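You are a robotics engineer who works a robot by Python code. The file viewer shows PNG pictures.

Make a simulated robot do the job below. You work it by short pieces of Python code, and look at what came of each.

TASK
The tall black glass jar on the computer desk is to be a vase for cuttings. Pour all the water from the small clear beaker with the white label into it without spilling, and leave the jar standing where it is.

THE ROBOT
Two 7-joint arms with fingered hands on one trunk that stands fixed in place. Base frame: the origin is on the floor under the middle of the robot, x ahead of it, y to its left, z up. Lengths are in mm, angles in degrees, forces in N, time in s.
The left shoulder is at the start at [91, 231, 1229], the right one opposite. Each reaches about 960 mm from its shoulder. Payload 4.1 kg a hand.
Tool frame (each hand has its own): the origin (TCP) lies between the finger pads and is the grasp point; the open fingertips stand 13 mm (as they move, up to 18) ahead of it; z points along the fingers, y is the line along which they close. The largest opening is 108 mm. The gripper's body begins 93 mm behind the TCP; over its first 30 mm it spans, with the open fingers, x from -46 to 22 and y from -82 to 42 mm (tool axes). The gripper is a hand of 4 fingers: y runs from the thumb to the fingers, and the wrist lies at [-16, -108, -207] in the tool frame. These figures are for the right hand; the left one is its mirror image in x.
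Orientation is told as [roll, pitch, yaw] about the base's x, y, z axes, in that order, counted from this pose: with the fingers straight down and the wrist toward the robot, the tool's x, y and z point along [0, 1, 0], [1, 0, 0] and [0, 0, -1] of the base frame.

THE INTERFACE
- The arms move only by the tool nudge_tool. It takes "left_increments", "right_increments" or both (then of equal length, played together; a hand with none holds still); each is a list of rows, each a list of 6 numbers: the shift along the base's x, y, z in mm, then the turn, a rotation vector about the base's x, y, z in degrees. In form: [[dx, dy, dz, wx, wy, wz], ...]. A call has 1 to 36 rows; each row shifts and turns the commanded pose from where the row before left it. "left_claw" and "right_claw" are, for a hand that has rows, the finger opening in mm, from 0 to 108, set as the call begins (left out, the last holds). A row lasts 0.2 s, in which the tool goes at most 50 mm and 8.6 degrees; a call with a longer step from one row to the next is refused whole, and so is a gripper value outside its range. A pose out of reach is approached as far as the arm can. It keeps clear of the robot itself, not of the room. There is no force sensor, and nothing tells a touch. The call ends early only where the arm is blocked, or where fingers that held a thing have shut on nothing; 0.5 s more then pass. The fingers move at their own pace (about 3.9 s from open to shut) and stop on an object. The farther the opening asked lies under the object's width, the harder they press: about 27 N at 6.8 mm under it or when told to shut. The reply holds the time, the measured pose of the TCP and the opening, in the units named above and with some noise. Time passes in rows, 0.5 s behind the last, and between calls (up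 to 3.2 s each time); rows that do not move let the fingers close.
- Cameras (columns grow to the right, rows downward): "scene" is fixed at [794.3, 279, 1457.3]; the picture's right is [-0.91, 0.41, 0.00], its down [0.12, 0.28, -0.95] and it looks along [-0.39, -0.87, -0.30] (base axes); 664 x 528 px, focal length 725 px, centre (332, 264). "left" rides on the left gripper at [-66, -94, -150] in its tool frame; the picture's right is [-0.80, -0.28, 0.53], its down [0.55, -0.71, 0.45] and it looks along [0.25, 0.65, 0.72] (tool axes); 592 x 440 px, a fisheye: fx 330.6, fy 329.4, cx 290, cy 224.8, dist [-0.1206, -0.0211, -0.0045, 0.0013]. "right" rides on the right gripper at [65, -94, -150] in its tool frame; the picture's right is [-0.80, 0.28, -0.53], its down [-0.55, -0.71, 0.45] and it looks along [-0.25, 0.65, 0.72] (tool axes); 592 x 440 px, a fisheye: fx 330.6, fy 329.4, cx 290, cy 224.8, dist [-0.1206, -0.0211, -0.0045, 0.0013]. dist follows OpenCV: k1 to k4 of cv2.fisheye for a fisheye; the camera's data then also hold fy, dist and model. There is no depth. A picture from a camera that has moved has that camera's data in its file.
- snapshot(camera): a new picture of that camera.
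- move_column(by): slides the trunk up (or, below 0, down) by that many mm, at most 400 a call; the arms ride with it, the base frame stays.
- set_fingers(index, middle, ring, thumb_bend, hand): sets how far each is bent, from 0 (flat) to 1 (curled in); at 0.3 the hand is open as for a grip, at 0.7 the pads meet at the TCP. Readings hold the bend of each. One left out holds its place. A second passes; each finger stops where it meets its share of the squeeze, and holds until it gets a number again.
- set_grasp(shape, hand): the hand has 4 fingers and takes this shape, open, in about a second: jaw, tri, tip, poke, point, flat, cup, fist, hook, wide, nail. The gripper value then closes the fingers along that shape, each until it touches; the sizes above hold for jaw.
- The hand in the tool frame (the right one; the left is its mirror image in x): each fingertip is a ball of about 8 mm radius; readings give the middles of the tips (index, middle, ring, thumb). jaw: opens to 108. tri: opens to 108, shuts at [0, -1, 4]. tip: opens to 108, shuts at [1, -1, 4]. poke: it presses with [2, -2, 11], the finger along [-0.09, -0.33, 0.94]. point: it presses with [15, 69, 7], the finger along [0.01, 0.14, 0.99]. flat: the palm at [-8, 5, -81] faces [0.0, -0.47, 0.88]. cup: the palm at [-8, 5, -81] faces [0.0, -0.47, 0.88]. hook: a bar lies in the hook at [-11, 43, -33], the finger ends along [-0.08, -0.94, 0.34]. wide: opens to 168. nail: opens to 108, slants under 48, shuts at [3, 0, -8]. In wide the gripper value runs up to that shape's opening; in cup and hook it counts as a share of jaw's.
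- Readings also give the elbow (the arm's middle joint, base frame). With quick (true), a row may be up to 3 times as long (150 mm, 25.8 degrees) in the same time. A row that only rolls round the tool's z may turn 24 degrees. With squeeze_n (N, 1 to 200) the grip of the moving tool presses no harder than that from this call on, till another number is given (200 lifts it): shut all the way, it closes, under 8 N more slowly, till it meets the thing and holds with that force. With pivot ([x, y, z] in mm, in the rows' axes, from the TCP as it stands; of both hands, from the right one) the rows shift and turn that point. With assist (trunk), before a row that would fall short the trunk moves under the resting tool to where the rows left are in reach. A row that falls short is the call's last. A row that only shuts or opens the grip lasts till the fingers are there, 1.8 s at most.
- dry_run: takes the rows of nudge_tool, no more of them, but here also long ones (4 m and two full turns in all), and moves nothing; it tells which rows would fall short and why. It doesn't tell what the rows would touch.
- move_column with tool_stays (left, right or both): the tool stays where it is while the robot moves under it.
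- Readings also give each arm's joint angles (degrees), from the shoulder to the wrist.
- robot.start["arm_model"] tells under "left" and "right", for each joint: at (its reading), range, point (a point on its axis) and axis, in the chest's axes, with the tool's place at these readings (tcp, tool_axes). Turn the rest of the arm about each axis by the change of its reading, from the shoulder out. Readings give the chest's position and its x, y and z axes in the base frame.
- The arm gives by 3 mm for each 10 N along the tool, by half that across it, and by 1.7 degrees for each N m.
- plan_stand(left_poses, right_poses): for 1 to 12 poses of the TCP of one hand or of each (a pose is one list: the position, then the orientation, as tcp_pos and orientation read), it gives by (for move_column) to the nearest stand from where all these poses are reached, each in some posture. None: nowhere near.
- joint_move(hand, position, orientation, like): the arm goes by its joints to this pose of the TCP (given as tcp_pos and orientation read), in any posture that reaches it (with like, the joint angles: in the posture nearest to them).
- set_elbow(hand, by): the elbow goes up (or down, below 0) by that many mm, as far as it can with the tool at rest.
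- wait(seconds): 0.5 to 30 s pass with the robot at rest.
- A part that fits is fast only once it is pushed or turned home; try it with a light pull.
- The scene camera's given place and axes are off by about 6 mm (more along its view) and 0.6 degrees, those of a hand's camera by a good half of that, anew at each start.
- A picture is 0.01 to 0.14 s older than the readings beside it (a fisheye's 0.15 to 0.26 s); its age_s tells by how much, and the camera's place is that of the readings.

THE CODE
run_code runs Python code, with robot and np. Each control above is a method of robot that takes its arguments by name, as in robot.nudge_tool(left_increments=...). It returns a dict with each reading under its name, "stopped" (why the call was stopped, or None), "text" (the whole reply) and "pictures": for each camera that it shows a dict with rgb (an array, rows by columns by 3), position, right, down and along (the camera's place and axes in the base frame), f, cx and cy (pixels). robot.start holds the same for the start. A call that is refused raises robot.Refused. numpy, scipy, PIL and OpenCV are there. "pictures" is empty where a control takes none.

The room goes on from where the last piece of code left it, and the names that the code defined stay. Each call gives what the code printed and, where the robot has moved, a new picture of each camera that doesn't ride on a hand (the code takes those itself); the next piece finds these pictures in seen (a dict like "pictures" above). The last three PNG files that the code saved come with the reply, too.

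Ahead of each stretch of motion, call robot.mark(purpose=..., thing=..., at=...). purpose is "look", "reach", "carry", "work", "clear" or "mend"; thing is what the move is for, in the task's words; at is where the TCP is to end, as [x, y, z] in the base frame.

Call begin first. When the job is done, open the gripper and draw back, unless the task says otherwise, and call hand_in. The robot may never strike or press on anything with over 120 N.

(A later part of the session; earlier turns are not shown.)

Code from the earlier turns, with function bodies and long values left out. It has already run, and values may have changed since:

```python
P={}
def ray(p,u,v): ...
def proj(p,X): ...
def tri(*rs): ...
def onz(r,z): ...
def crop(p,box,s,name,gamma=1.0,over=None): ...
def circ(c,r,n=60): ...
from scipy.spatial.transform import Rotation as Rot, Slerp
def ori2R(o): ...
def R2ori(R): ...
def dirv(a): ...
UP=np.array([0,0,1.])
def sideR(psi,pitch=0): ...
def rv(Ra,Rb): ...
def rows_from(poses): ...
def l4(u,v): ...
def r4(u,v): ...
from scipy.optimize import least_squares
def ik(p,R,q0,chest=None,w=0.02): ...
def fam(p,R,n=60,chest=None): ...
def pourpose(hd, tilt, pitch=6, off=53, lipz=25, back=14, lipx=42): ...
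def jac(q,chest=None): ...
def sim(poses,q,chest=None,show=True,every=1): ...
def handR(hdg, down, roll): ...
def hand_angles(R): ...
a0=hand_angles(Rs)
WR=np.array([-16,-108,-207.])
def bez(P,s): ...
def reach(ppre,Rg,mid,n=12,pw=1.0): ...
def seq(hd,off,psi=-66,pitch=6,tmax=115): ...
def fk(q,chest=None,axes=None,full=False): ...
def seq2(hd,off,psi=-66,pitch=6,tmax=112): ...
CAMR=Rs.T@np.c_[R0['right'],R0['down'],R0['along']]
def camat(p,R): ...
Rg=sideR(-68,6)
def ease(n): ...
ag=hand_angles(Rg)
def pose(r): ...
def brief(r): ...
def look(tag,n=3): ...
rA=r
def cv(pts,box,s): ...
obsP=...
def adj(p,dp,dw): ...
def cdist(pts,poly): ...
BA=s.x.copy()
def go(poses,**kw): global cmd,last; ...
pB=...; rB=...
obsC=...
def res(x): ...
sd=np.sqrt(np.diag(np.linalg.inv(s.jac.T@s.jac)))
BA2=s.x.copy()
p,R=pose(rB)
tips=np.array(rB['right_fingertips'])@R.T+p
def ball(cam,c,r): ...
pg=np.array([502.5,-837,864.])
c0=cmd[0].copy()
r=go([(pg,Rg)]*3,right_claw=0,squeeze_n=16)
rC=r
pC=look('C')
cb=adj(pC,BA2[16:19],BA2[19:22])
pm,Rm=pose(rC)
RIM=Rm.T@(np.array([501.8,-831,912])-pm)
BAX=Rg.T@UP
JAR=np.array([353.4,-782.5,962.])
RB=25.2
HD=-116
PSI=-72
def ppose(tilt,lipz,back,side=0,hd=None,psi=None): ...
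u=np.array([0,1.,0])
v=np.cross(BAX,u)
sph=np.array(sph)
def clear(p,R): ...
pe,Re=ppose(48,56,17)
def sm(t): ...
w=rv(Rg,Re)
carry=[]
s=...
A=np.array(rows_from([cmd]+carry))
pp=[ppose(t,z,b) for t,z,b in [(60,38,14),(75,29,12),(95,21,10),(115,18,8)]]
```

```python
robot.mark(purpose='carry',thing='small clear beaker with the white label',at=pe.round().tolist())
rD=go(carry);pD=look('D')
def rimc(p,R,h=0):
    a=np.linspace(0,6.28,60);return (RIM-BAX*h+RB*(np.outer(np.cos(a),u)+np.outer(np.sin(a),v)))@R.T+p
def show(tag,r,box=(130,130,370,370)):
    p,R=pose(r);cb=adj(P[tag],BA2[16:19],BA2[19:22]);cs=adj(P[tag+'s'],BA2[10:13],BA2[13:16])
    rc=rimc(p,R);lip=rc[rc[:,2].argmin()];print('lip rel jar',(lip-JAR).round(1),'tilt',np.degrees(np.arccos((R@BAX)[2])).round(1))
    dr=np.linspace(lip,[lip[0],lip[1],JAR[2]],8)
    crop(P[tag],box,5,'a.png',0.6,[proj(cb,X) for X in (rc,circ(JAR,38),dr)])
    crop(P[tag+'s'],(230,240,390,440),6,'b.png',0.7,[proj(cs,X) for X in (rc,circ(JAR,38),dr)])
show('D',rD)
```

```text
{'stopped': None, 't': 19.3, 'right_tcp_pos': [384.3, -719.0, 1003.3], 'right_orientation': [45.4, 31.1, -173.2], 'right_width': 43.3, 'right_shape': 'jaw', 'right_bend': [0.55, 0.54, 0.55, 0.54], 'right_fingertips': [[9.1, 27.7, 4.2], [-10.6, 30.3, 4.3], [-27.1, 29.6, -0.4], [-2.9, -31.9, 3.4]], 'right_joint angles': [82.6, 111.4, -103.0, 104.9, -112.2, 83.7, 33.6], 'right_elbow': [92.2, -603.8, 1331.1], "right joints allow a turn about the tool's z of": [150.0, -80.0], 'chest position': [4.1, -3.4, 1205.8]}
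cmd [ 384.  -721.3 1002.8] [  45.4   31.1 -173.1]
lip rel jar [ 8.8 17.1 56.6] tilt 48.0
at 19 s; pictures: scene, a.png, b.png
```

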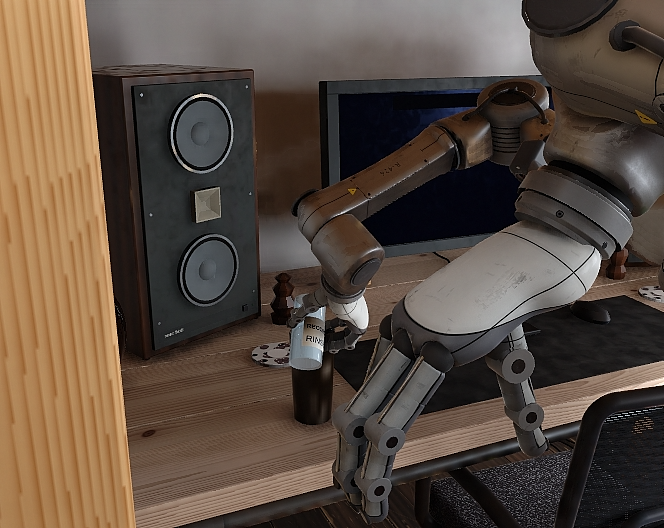

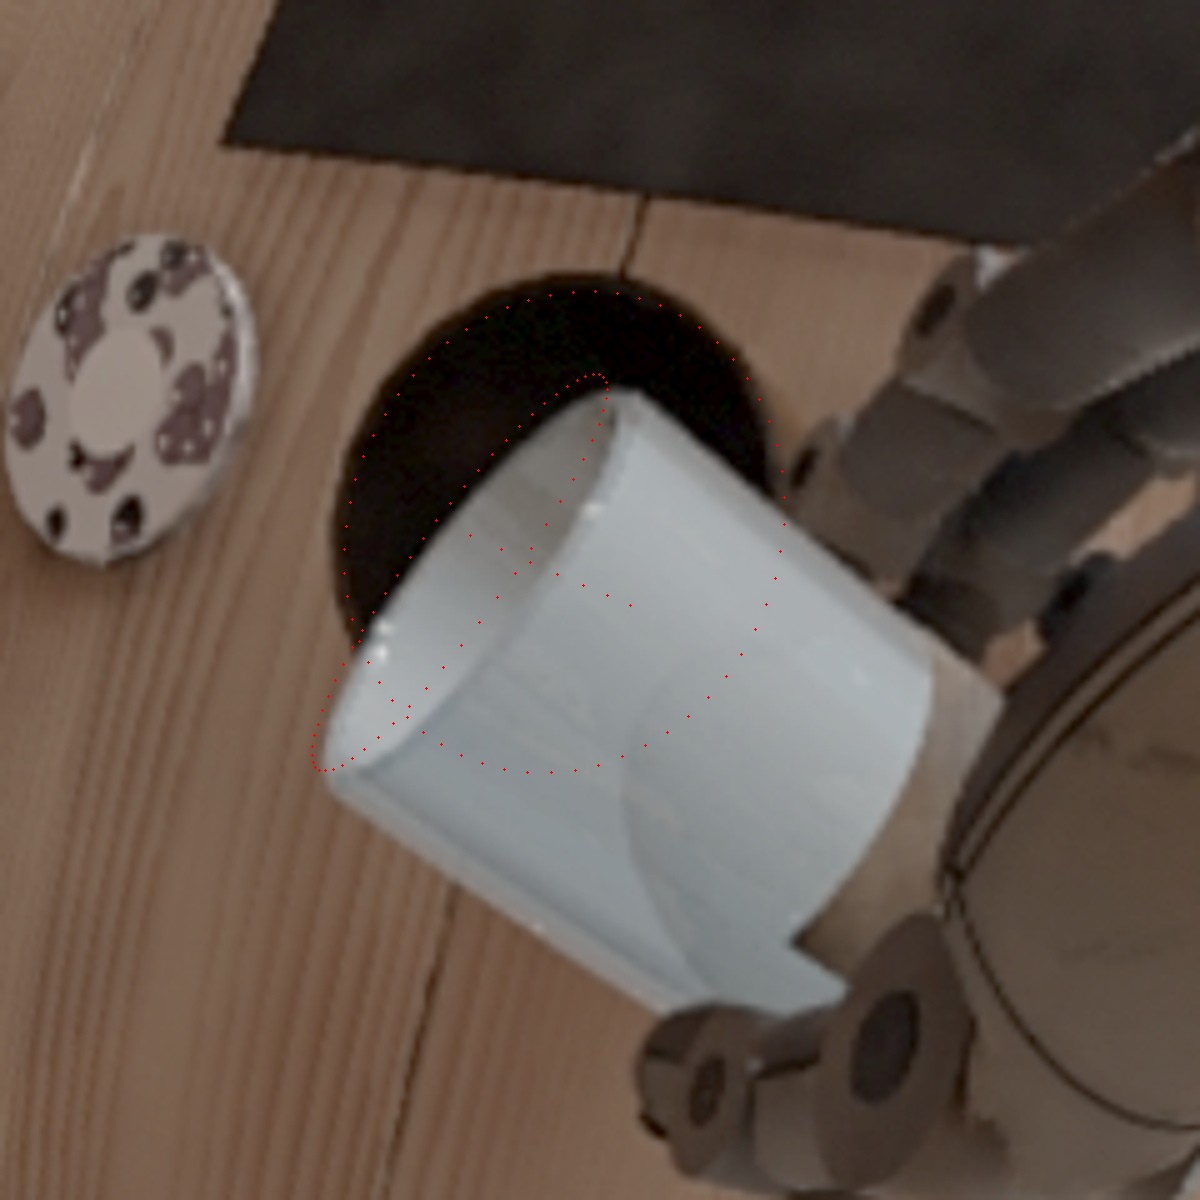

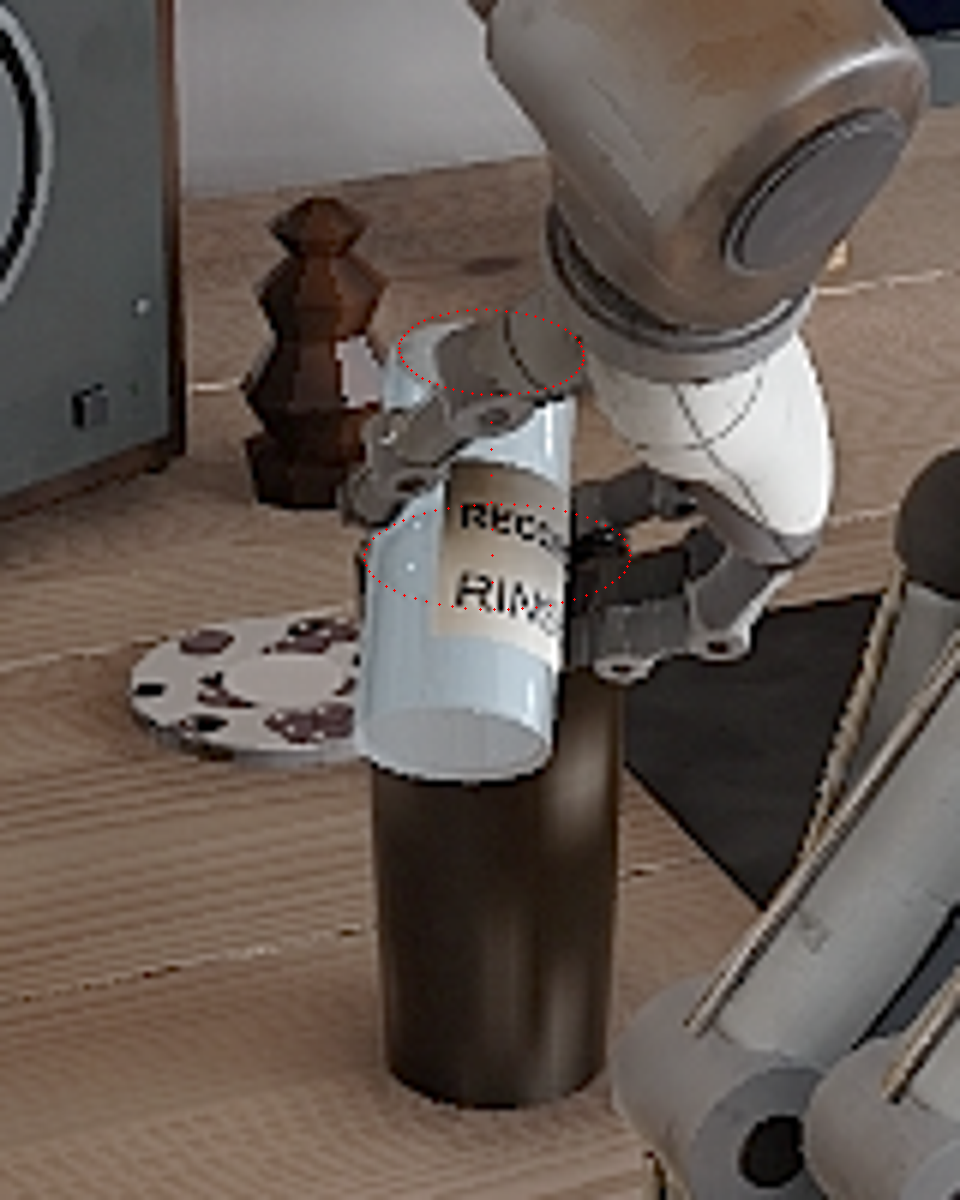

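```python
p,R=pose(rD);cb=adj(pD,BA2[16:19],BA2[19:22]);cs=adj(P['Ds'],BA2[10:13],BA2[13:16])
jp=cv([(350,645),(333,570),(335,490),(365,400),(430,322),(510,282),(590,271),(670,290),(735,345),(768,420),(775,480)],(130,130),5)
bp=cv([(620,388),(570,405),(505,455),(440,527),(380,620),(340,700),(322,760),(340,790),(405,745),(490,645),(560,555),(615,470),(638,410)],(130,130),5)
bb=cv([(355,742),(385,770),(455,783),(525,773),(553,745),(520,715),(455,705),(390,713)],(230,240),6)
sj=least_squares(lambda x:np.r_[cdist(jp,proj(cb,circ(x[:3],x[3],120)))/.6,(x[2]-962)/1.5,(x[3]-38)/.4],np.r_[JAR,38]);print('jar',sj.x.round(1))
def bc(x,h):
    ax=BAX+x[3]*u+x[4]*v;ax/=np.linalg.norm(ax);uu=np.cross(v,ax);uu/=np.linalg.norm(uu);vv=np.cross(ax,uu);a=np.linspace(0,2*np.pi,120,endpoint=False)
    return (x[:3]-ax*h+x[5]*(np.outer(np.cos(a),uu)+np.outer(np.sin(a),vv)))@R.T+p
sb=least_squares(lambda x:np.r_[cdist(bp,proj(cb,bc(x,0)))/.6,cdist(bb,proj(cs,bc(x,110)))/1.,(x[5]-25.2)/.3],np.r_[RIM,0,0,25.2]);print('beaker',sb.x.round(3),np.degrees(sb.x[3:5]))
rc=bc(sb.x,0);print('lip - jar',rc[rc[:,2].argmin()]-sj.x[:3])
crop(pD,(130,130,370,370),5,'a.png',0.6,[proj(cb,X) for X in (rc,circ(sj.x[:3],sj.x[3]),bc(sb.x,55))])
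```

```text
jar [ 350.9 -784.8  963.6   38.6]
beaker [45.759  0.072 -5.186  0.005 -0.034 25.911] [ 0.2999539  -1.95944699]
lip - jar [ 9.92709513 19.58430312 51.82326023]
at 19 s; pictures: a.png
```

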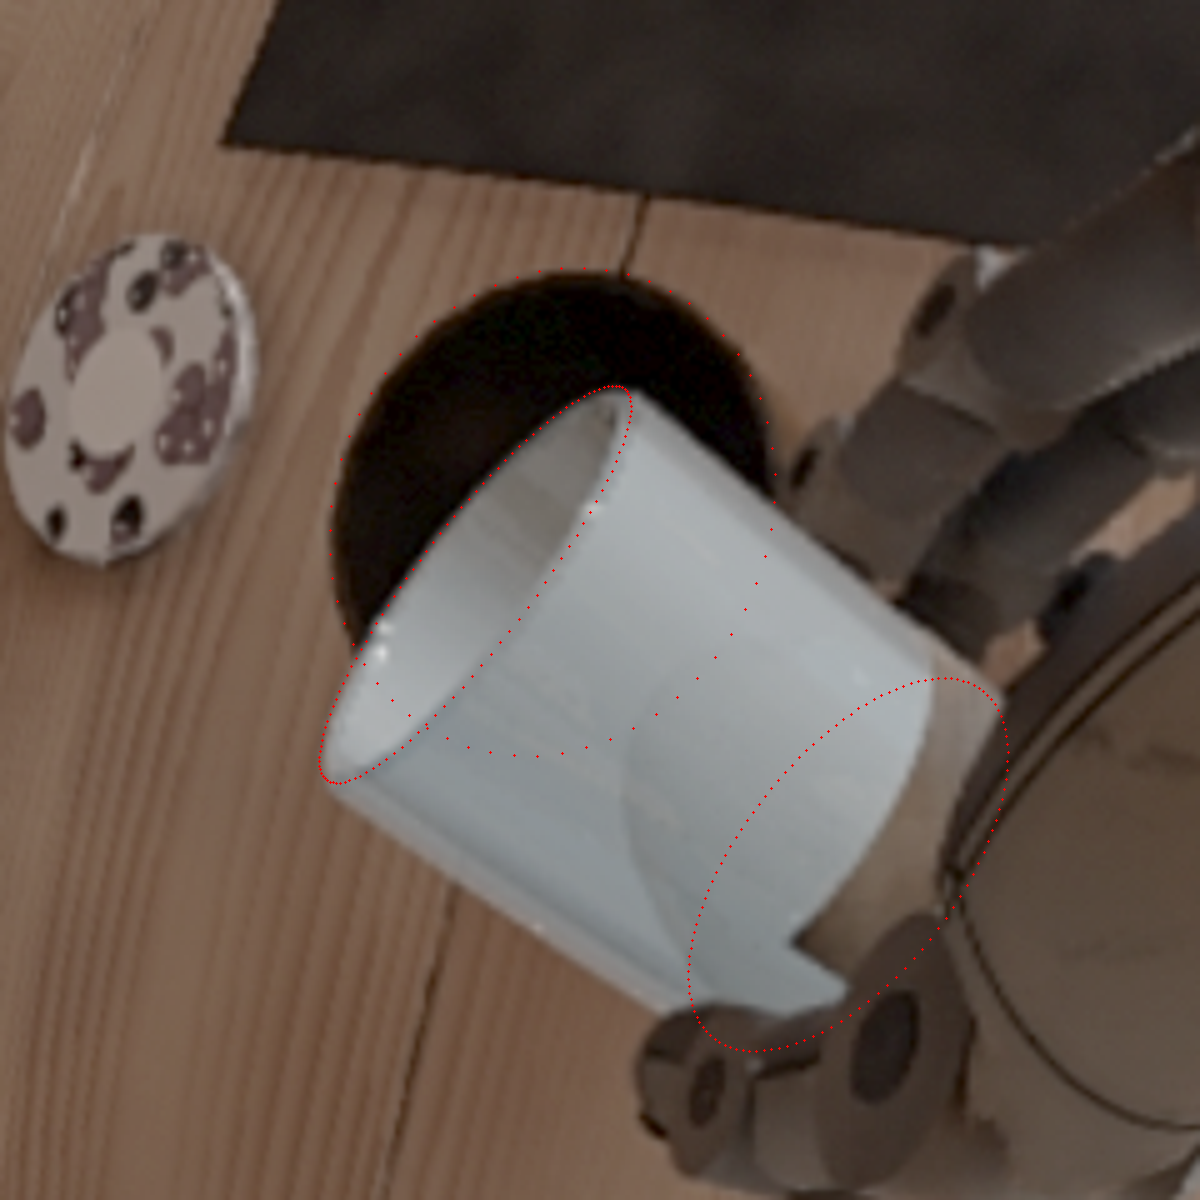

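```python
dR=np.array([45.8,0,-5.5])-RIM;RIM=RIM+dR;sph[sph[:,3]==0,:3]+=dR;RB=25.6
JAR=np.array([351.3,-784.5,963.]);OFF=np.array([-0.3,-2.2,-0.3])
T=[48,55,60,66,75,85,95,115];Z=[53,44,39,35,30,25,21,18];Bk=[22,16,13.5,12,12,12,10,7]
tl=[49.5,52,55,58,60.5,62.5]+list(np.linspace(64,92,21))+[94,96.5,99.5,103,106.5,110,112.5,114.2,115]
pour=[]
for t in tl:
    p,R=ppose(t,np.interp(t,T,Z),np.interp(t,T,Bk));pour.append((p+OFF,R))
print(len(pour),np.array([clear(p-OFF,R) for p,R in pour]).min(0))
A=np.array(rows_from([cmd]+pour));print(np.linalg.norm(A[:,:3],axis=1).round(1))
d=robot.dry_run(right_increments=A.tolist());print(d['text'])
if 'every row' in d['text']:
    robot.mark(purpose='work',thing='pour the water from the beaker into the tall black glass jar',at=pour[-1][0].round().tolist())
    rE=go(pour)
    rE=robot.wait(seconds=1.5)
    pE=look('E');show('E',rE,(150,150,390,390))
    crop(pE,(0,0,592,440),2,'c.png',0.6)
```

```text
36 [12.4 18.4]
[1.3 2.  2.5 1.3 1.  0.7 0.6 0.5 0.5 0.5 0.5 0.5 0.5 0.5 0.6 0.6 0.6 0.6 0.7 0.7 0.7 0.7 1.  1.  1.  1.1 1.1 1.6 2.1 2.7 3.2 3.3 3.3 2.4 1.6 0.8]
every row is in reach
right fingertips at the last pose, as now bent (base frame): [[353.0, -741.0, 999.0], [358.0, -725.0, 1007.0], [361.0, -711.0, 1018.0], [387.0, -766.0, 1042.0]]
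{'stopped': None, 't': 27.0, 'right_tcp_pos': [367.9, -752.0, 1022.1], 'right_orientation': [-38.7, 39.0, 132.0], 'right_width': 43.3, 'right_shape': 'jaw', 'right_bend': [0.56, 0.54, 0.55, 0.54], 'right_fingertips': [[10.8, 27.4, 4.2], [-9.9, 28.6, 3.6], [-27.1, 29.6, -0.4], [-3.1, -32.2, 1.9]], 'right_joint angles': [91.3, 122.3, -128.8, 71.0, -29.9, 72.6, -33.5], 'right_elbow': [16.4, -596.8, 1316.6], "right joints allow a turn about the tool's z of": [220.0, -150.0], 'chest position': [3.9, -4.9, 1204.2]}
cmd [ 368.2 -752.6 1022.9] [-39.   39.  131.8]
lip rel jar [ 3.5  4.  17. ] tilt 114.8
at 29 s; pictures: scene, a.png, b.png, c.png
```

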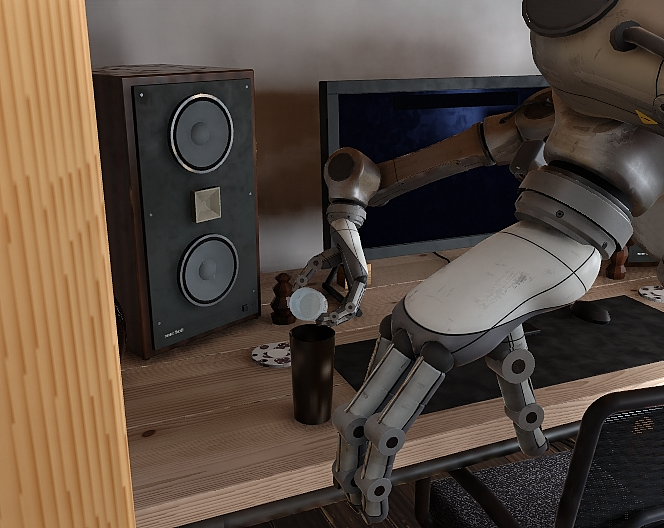

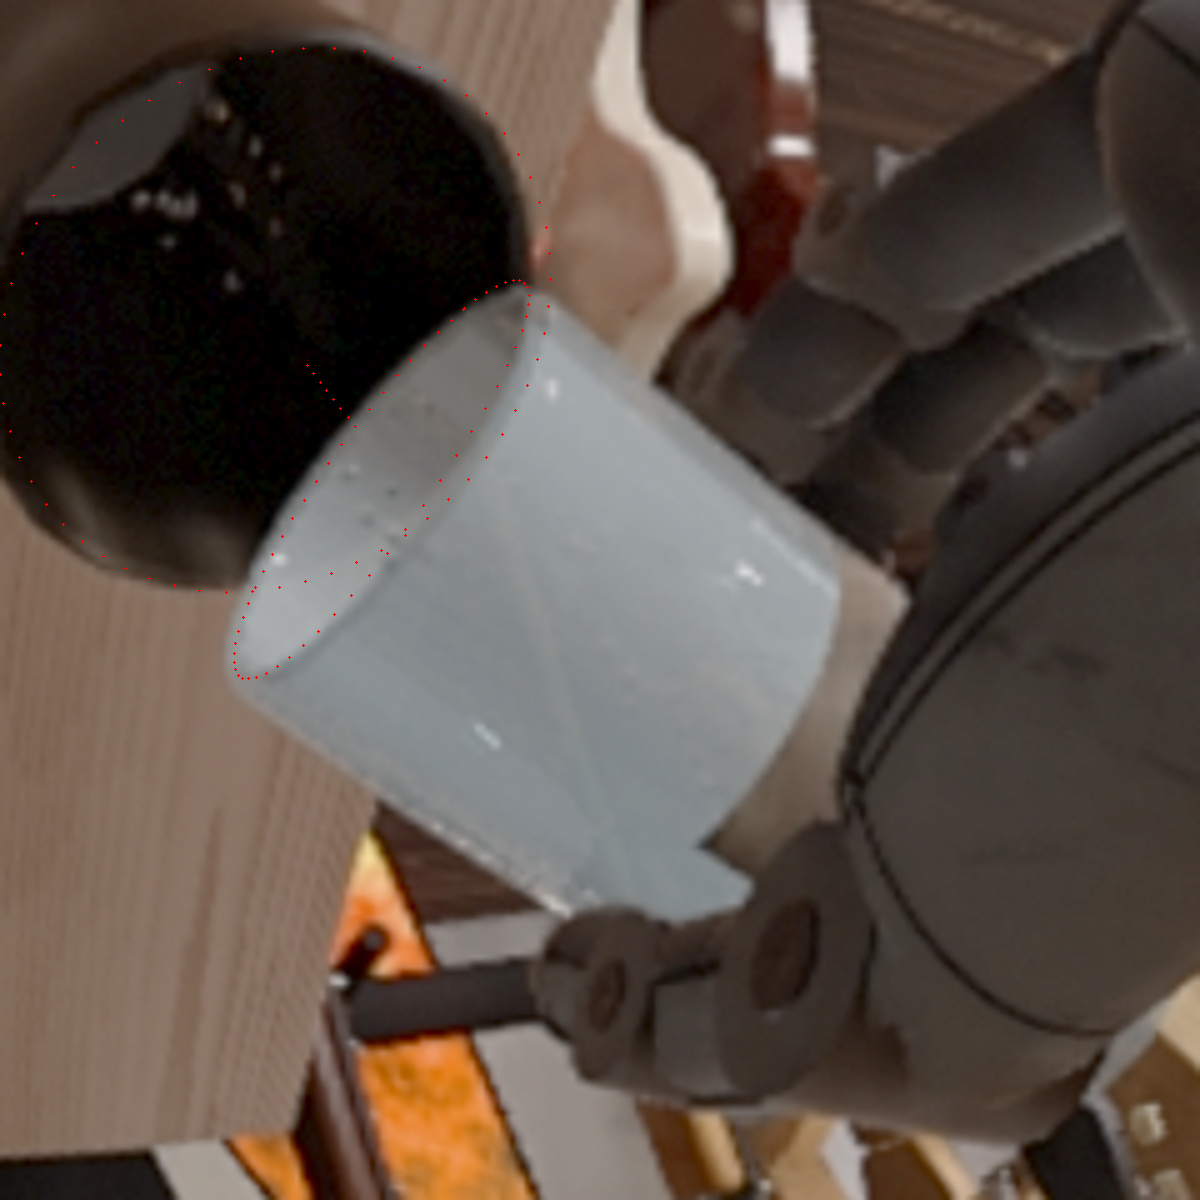

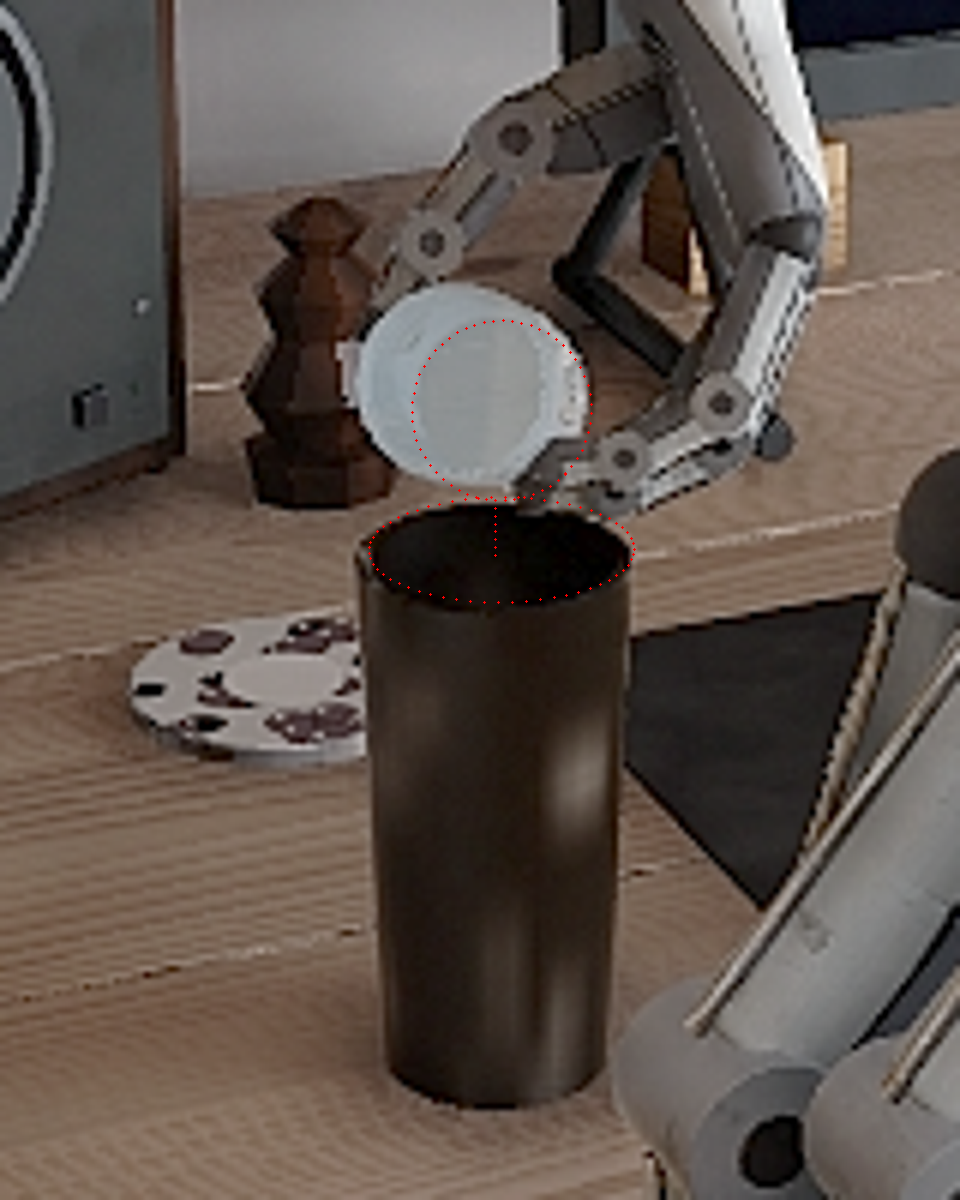

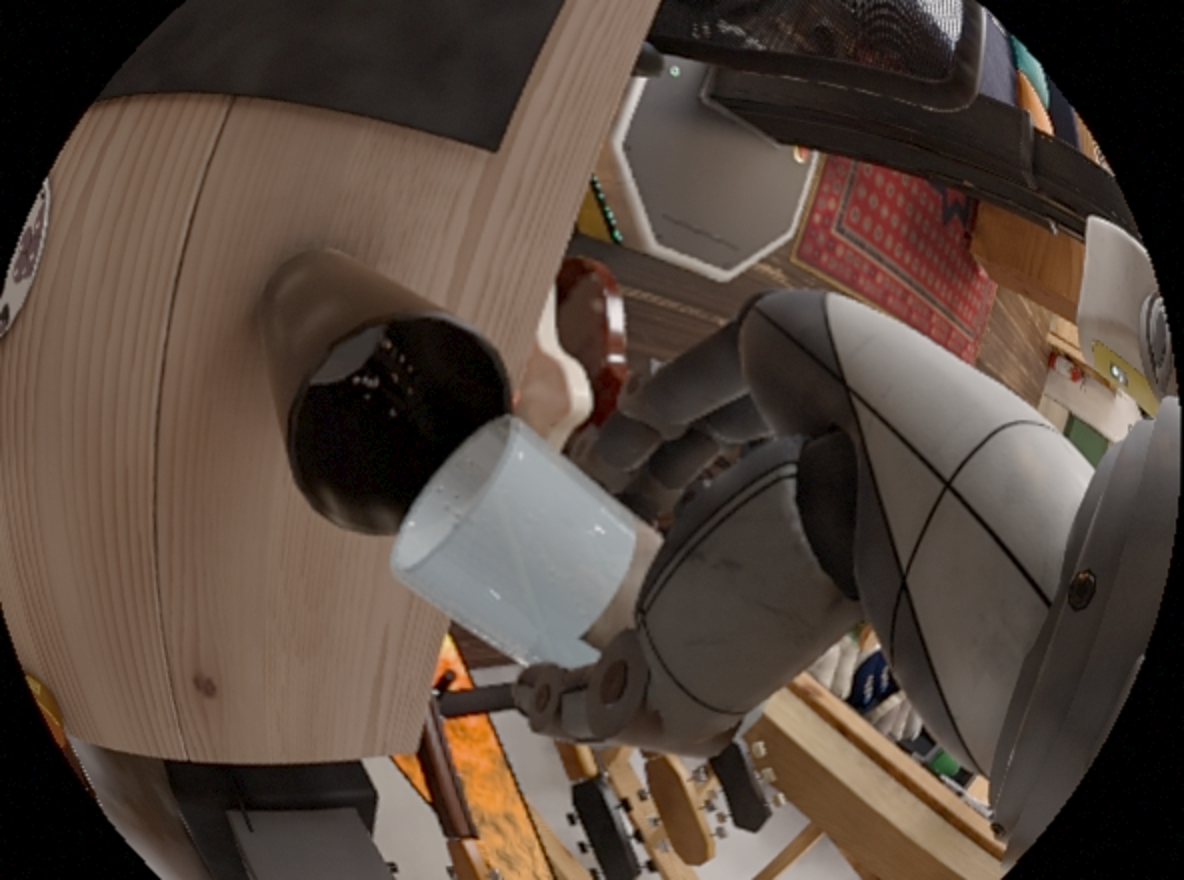

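```python
back=[]
for t,z,b in [(113,19,7),(108,22,8),(101.5,26,9),(94,30,10),(86.5,35,12),(79,41,14),(71.5,48,17),(64,57,20)]:
    p,R=ppose(t,z,b);back.append((p+OFF,R))
p1,R1=back[-1];Rp=sideR(-68,7);w=rv(R1,Rp);pend=pg+[0,0,14]
n=23
for t in np.linspace(0,1,n+1)[1:]:
    s=0.25*t+0.75*sm(t);k=min(t/.62,1);k=1-(1-k)**1.7
    back.append((bez([p1,[425,-728,1045],[494,-785,1062],pg+[0,0,115],pend],s),Rot.from_rotvec(np.radians(w)*k).as_matrix()@R1))
print(np.array([clear(p,R) for p,R in back]).T)
A=np.array(rows_from([cmd]+back));print(np.linalg.norm(A[:,:3],axis=1).round(),np.linalg.norm(A[:,3:],axis=1).round(1))
d=robot.dry_run(right_increments=A.tolist());print(d['text'])
_=sim([cmd]+back,rE['right_joint angles'],rE['chest position'],every=5)
if 'every row' in d['text'] and np.array([clear(p,R) for p,R in back]).min()>14:
    robot.mark(purpose='carry',thing='small clear beaker with the white label',at=[502,-835,865])
    rF=go(back);pF=look('F')
    p,R=pose(rF);cb=adj(pF,BA2[16:19],BA2[19:22])
    crop(pF,(180,160,400,400),5,'a.png',0.6,[proj(cb,rimc(p,R,h)) for h in (0,55,110)])
    crop(pF,(0,0,592,440),2,'b.png',0.6)
```

```text
[[22.4 22.9 23.4 23.2 24.1 25.6 28.4 33.  35.5 35.8 36.6 34.6 32.9 32.4 32.8 33.5 32.3 29.3 25.9 23.  22.4 25.4 28.9 27.8 28.2 28.5 28.7 28.8 28.8 28.8 28.8]
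 [19.1 22.1 26.1 30.1 33.3 35.3 38.2 42.4 43.8 44.9 45.7 45.7 45.3 45.1 44.6 45.3 47.  50.8 55.7 62.1 68.8 75.1 80.9 85.6 89.3 92.  93.7 94.7 95.1 95.3 95.4]]
[ 1.  4.  5.  5.  5.  5.  5.  4.  3.  5.  6.  8.  9. 11. 12. 13. 13. 14. 15. 15. 16. 17. 17. 17. 17. 17. 15. 14. 12.  9.  6.] [2.  5.  6.5 7.5 7.5 7.5 7.5 7.5 7.4 7.  6.6 6.2 5.8 5.4 4.9 4.5 4.  3.5 3.  2.4 1.7 1.  0.1 0.  0.  0.  0.  0.  0.  0.  0. ]
every row is in reach
right fingertips at the last pose, as now bent (base frame): [[478.0, -849.0, 887.0], [475.0, -848.0, 868.0], [473.0, -842.0, 851.0], [531.0, -825.0, 875.0]]
1 tcp [ 369. -751. 1023.] q [  91.  122. -128.   72.  -32.   71.  -32.] el [  19. -601. 1317.] wr [ 269. -806. 1227.] 0.0
6 tcp [ 380. -729. 1020.] q [  84.  122. -105.   92.  -79.   68.    5.] el [  25. -598. 1334.] wr [ 336. -667. 1241.] 0.0
11 tcp [ 395. -725. 1028.] q [  81.  110.  -98.  104. -115.   89.   32.] el [ 106. -606. 1329.] wr [ 401. -551. 1185.] 0.0
16 tcp [ 439. -750. 1038.] q [  79.   95. -102.   98. -135.  104.   36.] el [ 200. -597. 1302.] wr [ 461. -527. 1106.] 0.0
21 tcp [ 483. -798. 1008.] q [  73.   82. -106.   80. -144.  102.   35.] el [ 269. -576. 1256.] wr [ 506. -565. 1021.] 0.0
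26 tcp [ 501. -831.  933.] q [  64.   72. -105.   62. -144.   93.   36.] el [ 305. -556. 1193.] wr [ 523. -598.  943.] 0.0
31 tcp [ 502. -837.  878.] q [  58.   65. -104.   51. -144.   88.   37.] el [ 320. -538. 1143.] wr [ 525. -604.  887.] 0.0
{'stopped': None, 't': 35.2, 'right_tcp_pos': [501.5, -834.1, 875.4], 'right_orientation': [82.9, -0.2, -158.0], 'right_width': 43.3, 'right_shape': 'jaw', 'right_bend': [0.56, 0.54, 0.55, 0.54], 'right_fingertips': [[9.2, 27.1, 4.0], [-8.9, 29.0, 3.7], [-27.3, 28.1, -0.1], [-2.8, -32.2, 2.2]], 'right_joint angles': [56.7, 66.8, -100.9, 53.9, -145.9, 90.0, 37.2], 'right_elbow': [310.0, -540.4, 1145.4], "right joints allow a turn about the tool's z of": [130.0, -90.0], 'chest position': [5.0, -2.6, 1202.7]}
cmd [ 502.5 -837.   878. ] [  83.   -0. -158.]
at 35 s; pictures: scene, a.png, b.png
```

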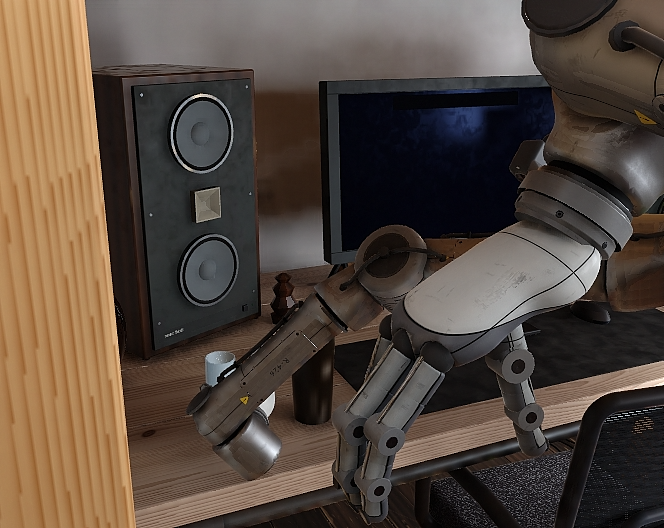

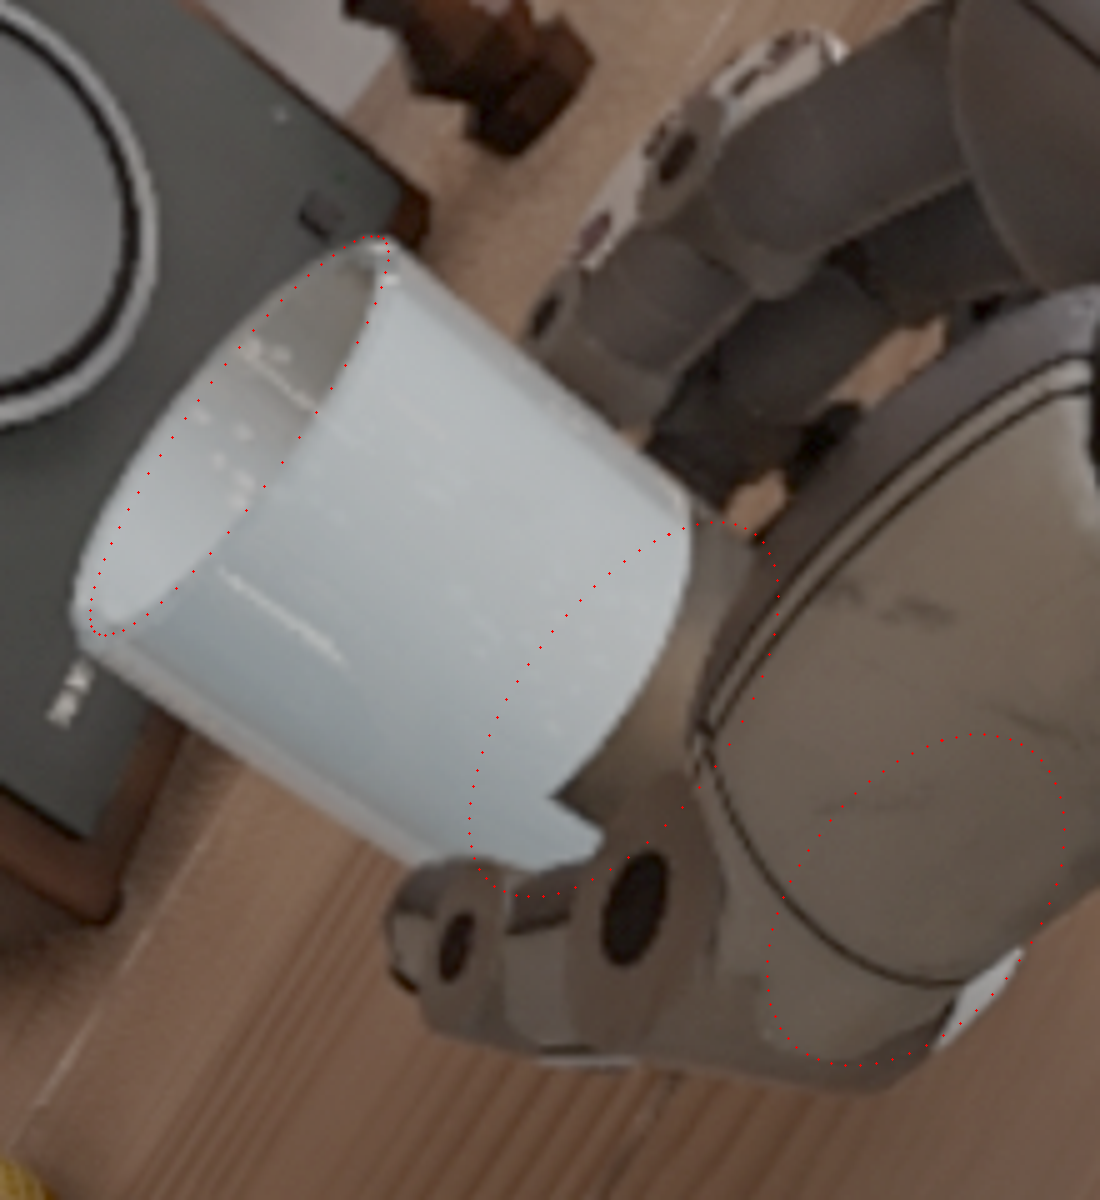

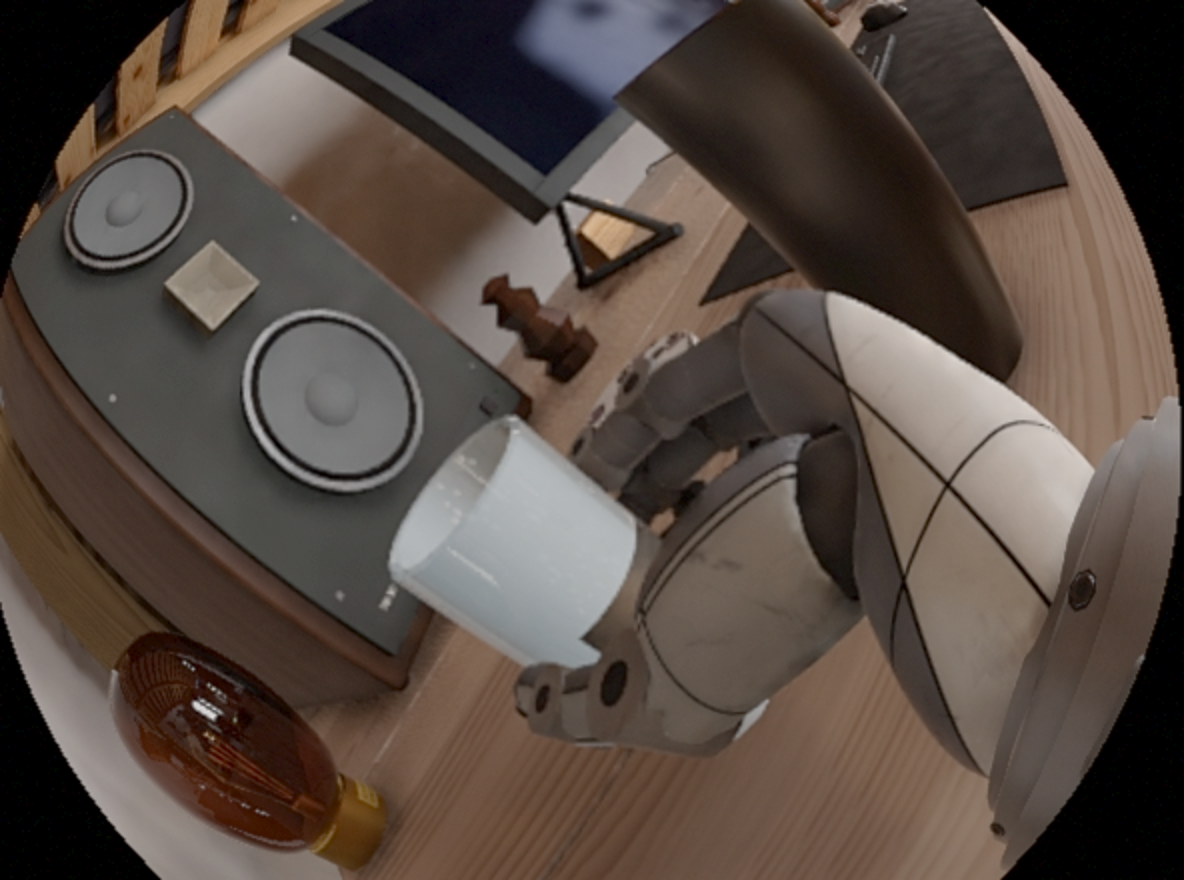

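```python
c0=cmd[0].copy();pd_=np.array([502.0,-838,865.8])
r=go([(c0+(pd_-c0)*s,sideR(-68,7+1.5*s)) for s in [.25,.55,.8,.93,1]])
robot.mark(purpose='clear',thing='small clear beaker with the white label',at=[505,-700,1010])
rG=go([cmd],right_claw=86)
pG=look('G');crop(pG,(180,160,400,400),5,'a.png',0.6,[proj(adj(pG,BA2[16:19],BA2[19:22]),circ(BA2[:3],BA2[3]))])
```

```text
{'stopped': None, 't': 36.7, 'right_tcp_pos': [502.6, -835.5, 865.6], 'right_orientation': [81.3, -0.1, -158.1], 'right_width': 43.2, 'right_shape': 'jaw', 'right_bend': [0.56, 0.54, 0.55, 0.54], 'right_fingertips': [[9.2, 27.1, 4.0], [-8.9, 29.0, 3.7], [-27.3, 28.1, -0.1], [-2.8, -32.2, 2.2]], 'right_joint angles': [55.9, 65.9, -100.3, 52.0, -145.1, 88.5, 35.9], 'right_elbow': [313.5, -539.7, 1138.9], "right joints allow a turn about the tool's z of": [130.0, -90.0], 'chest position': [5.1, -2.6, 1202.7]}
cmd [ 502.  -838.   865.8] [  81.5    0.  -158. ]
{'stopped': None, 't': 38.5, 'right_tcp_pos': [502.5, -835.6, 865.9], 'right_orientation': [81.3, -0.1, -158.1], 'right_width': 84.7, 'right_shape': 'jaw', 'right_bend': [0.38, 0.38, 0.38, 0.39], 'right_fingertips': [[9.8, 50.2, 3.7], [-9.1, 51.0, 4.2], [-28.0, 50.2, 0.6], [-5.7, -51.0, 1.3]], 'right_joint angles': [55.9, 65.9, -100.3, 52.1, -145.1, 88.5, 35.9], 'right_elbow': [313.5, -539.7, 1138.9], "right joints allow a turn about the tool's z of": [130.0, -90.0], 'chest position': [5.0, -2.5, 1202.7]}
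cmd [ 502.  -838.   865.8] [  81.5    0.  -158. ]
at 39 s; pictures: scene, a.png
```

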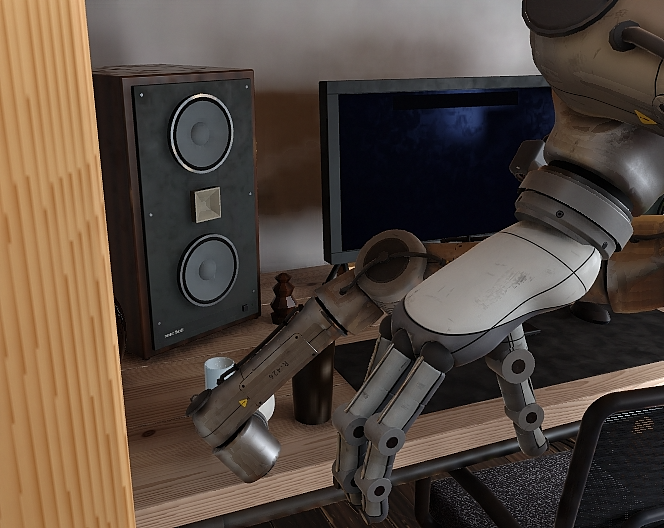

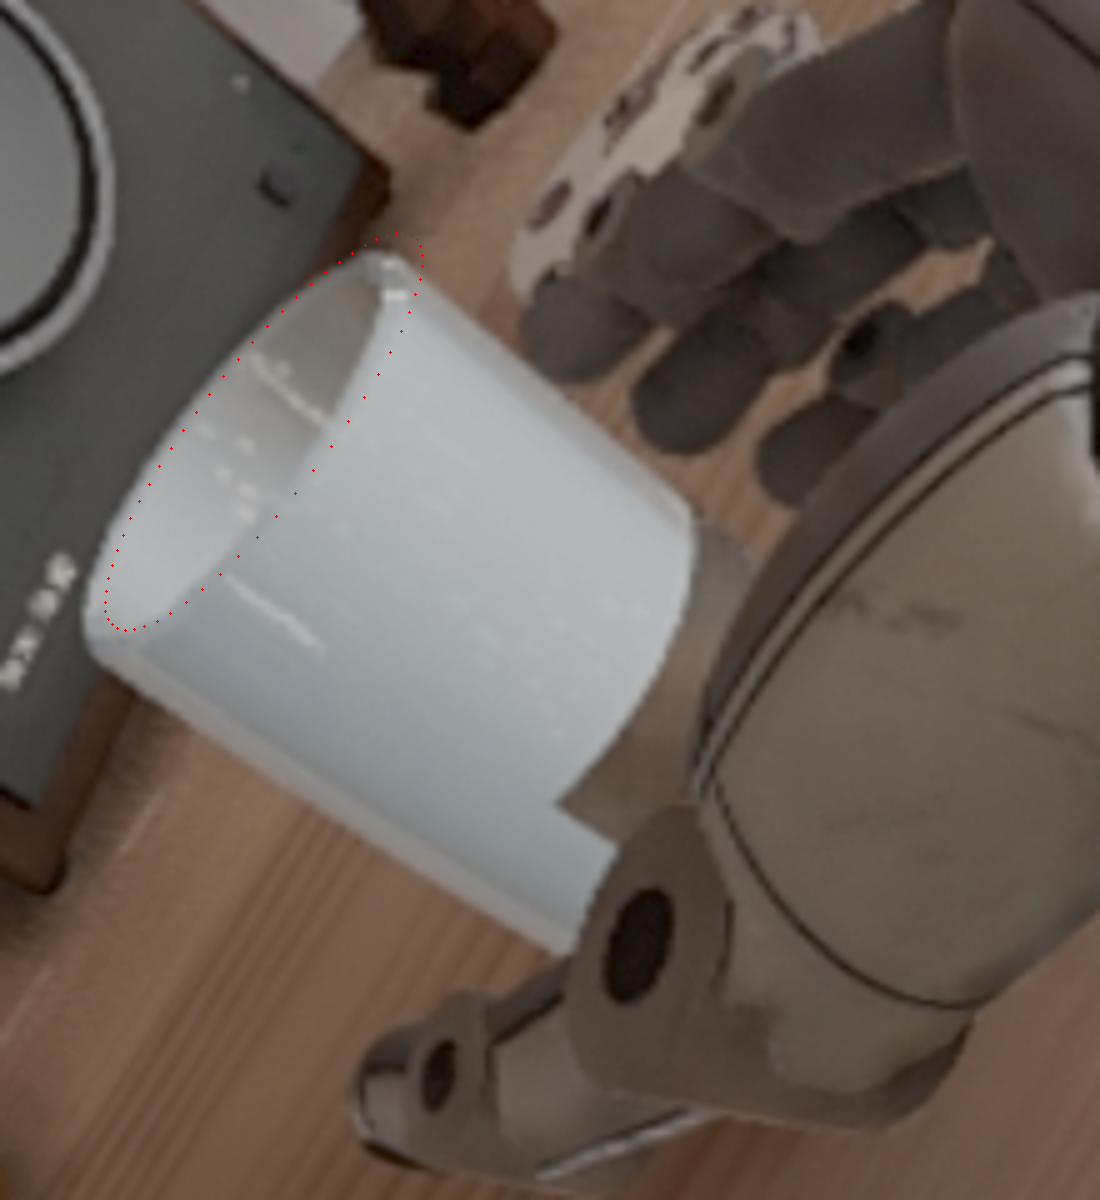

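```python
c0,Rc=cmd;Rend=handR(*(a0+(ag-a0)*0.68));w=rv(Rc,Rend);pz=np.array([505,-690,1050.])
out=[]
for t in np.linspace(0,1,16)[1:]:
    s=0.3*t+0.7*sm(t)
    out.append((bez([c0,[500,-770,880],[505,-725,950],pz],s),Rot.from_rotvec(np.radians(w)*sm((t-.3)/.7)).as_matrix()@Rc))
d=robot.dry_run(right_increments=rows_from([cmd]+out));print(d['text'])
tips=np.array(rG['right_fingertips'])
print([round(float((np.linalg.norm((tips@R.T+p)[:,:2]-[505,-832],axis=1)-34).min())) for p,R in out])
if 'every row' in d['text']:
    robot.mark(purpose='clear',thing='small clear beaker with the white label',at=pz.tolist())
    rH=go(out,right_claw=94);pH=look('H')
    crop(pH,(0,0,592,440),2,'a.png',0.6)
    crop(P['Hs'],(190,300,360,440),7,'b.png',0.7)
```

```text
every row is in reach
right fingertips at the last pose, as now bent (base frame): [[491.0, -735.0, 1064.0], [480.0, -733.0, 1050.0], [466.0, -729.0, 1037.0], [524.0, -642.0, 1035.0]]
[14, 16, 14, 15, 19, 24, 29, 34, 39, 43, 47, 52, 56, 59, 61]
{'stopped': None, 't': 41.9, 'right_tcp_pos': [503.2, -686.3, 1049.4], 'right_orientation': [54.7, -10.5, -115.8], 'right_width': 92.3, 'right_shape': 'jaw', 'right_bend': [0.35, 0.35, 0.35, 0.36], 'right_fingertips': [[9.0, 53.9, 3.9], [-10.0, 53.2, 4.4], [-27.2, 54.6, 0.2], [-5.2, -53.5, 2.4]], 'right_joint angles': [91.3, 104.3, -110.7, 116.3, -151.7, 87.0, -5.3], 'right_elbow': [139.3, -601.7, 1330.6], "right joints allow a turn about the tool's z of": [200.0, -10.0], 'chest position': [3.5, -2.4, 1205.1]}
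cmd [ 505. -690. 1050.] [  54.7  -10.3 -115.4]
at 42 s; pictures: scene, a.png, b.png
```

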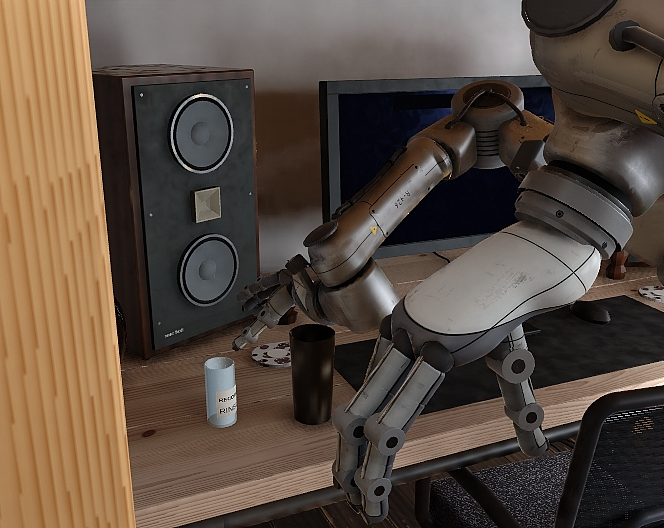

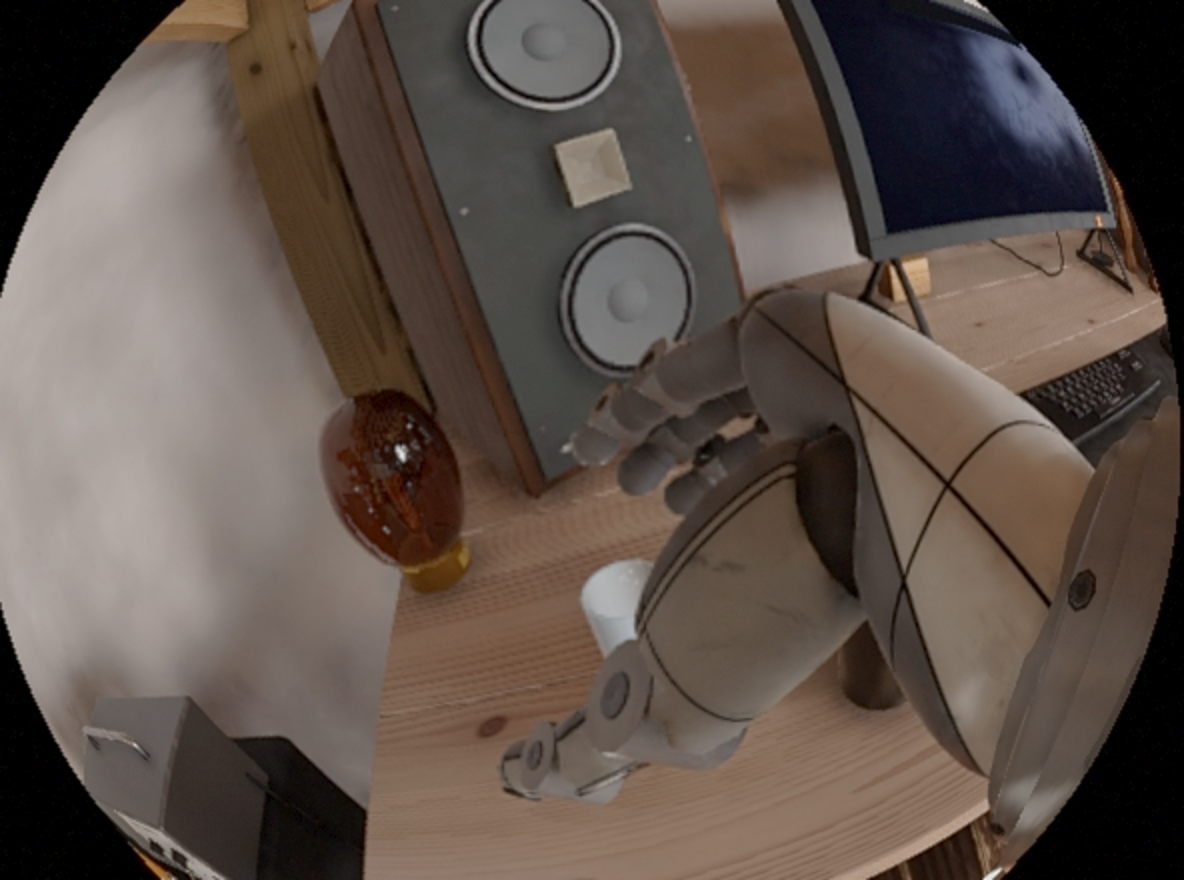

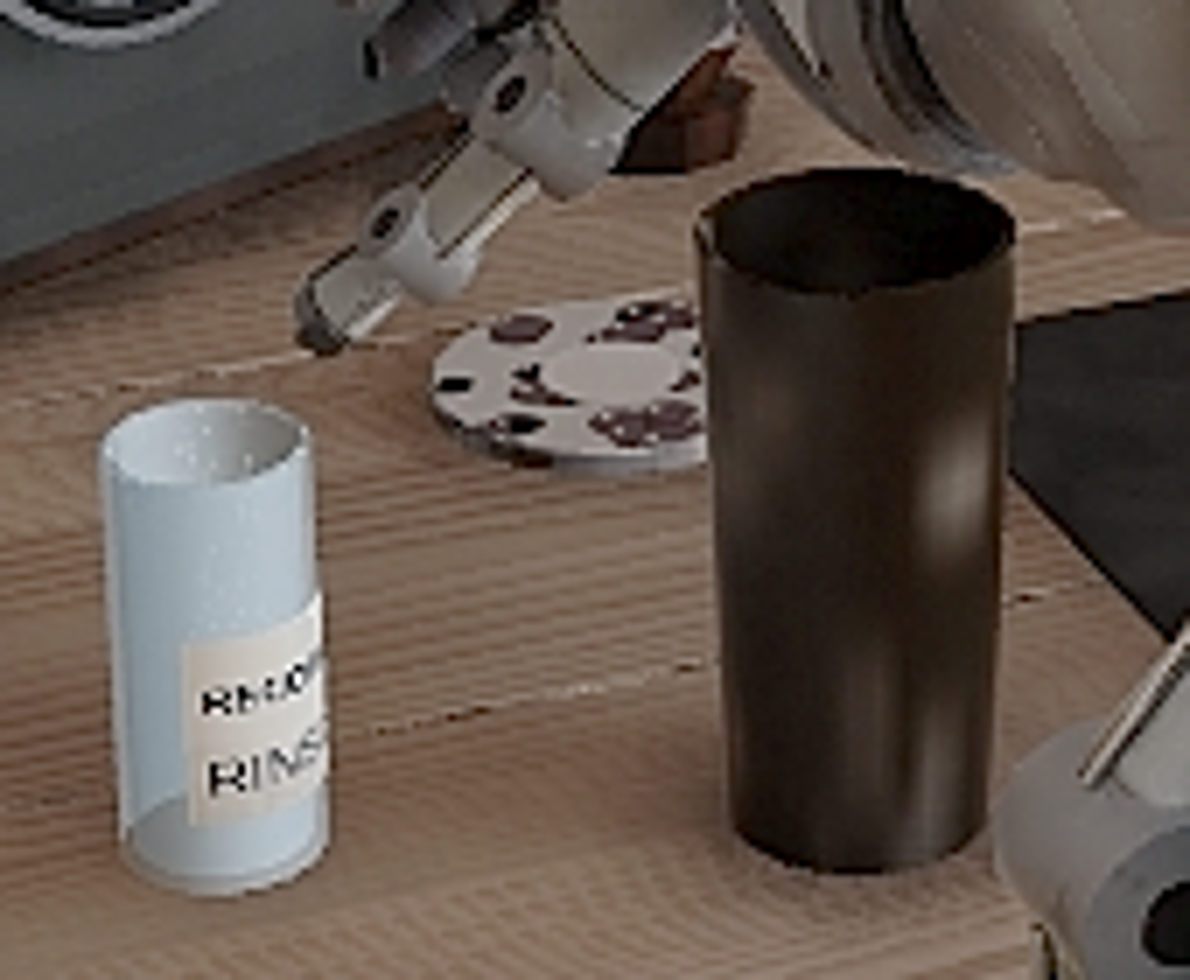

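Request:
hand_in()

```text
Handed in.
```

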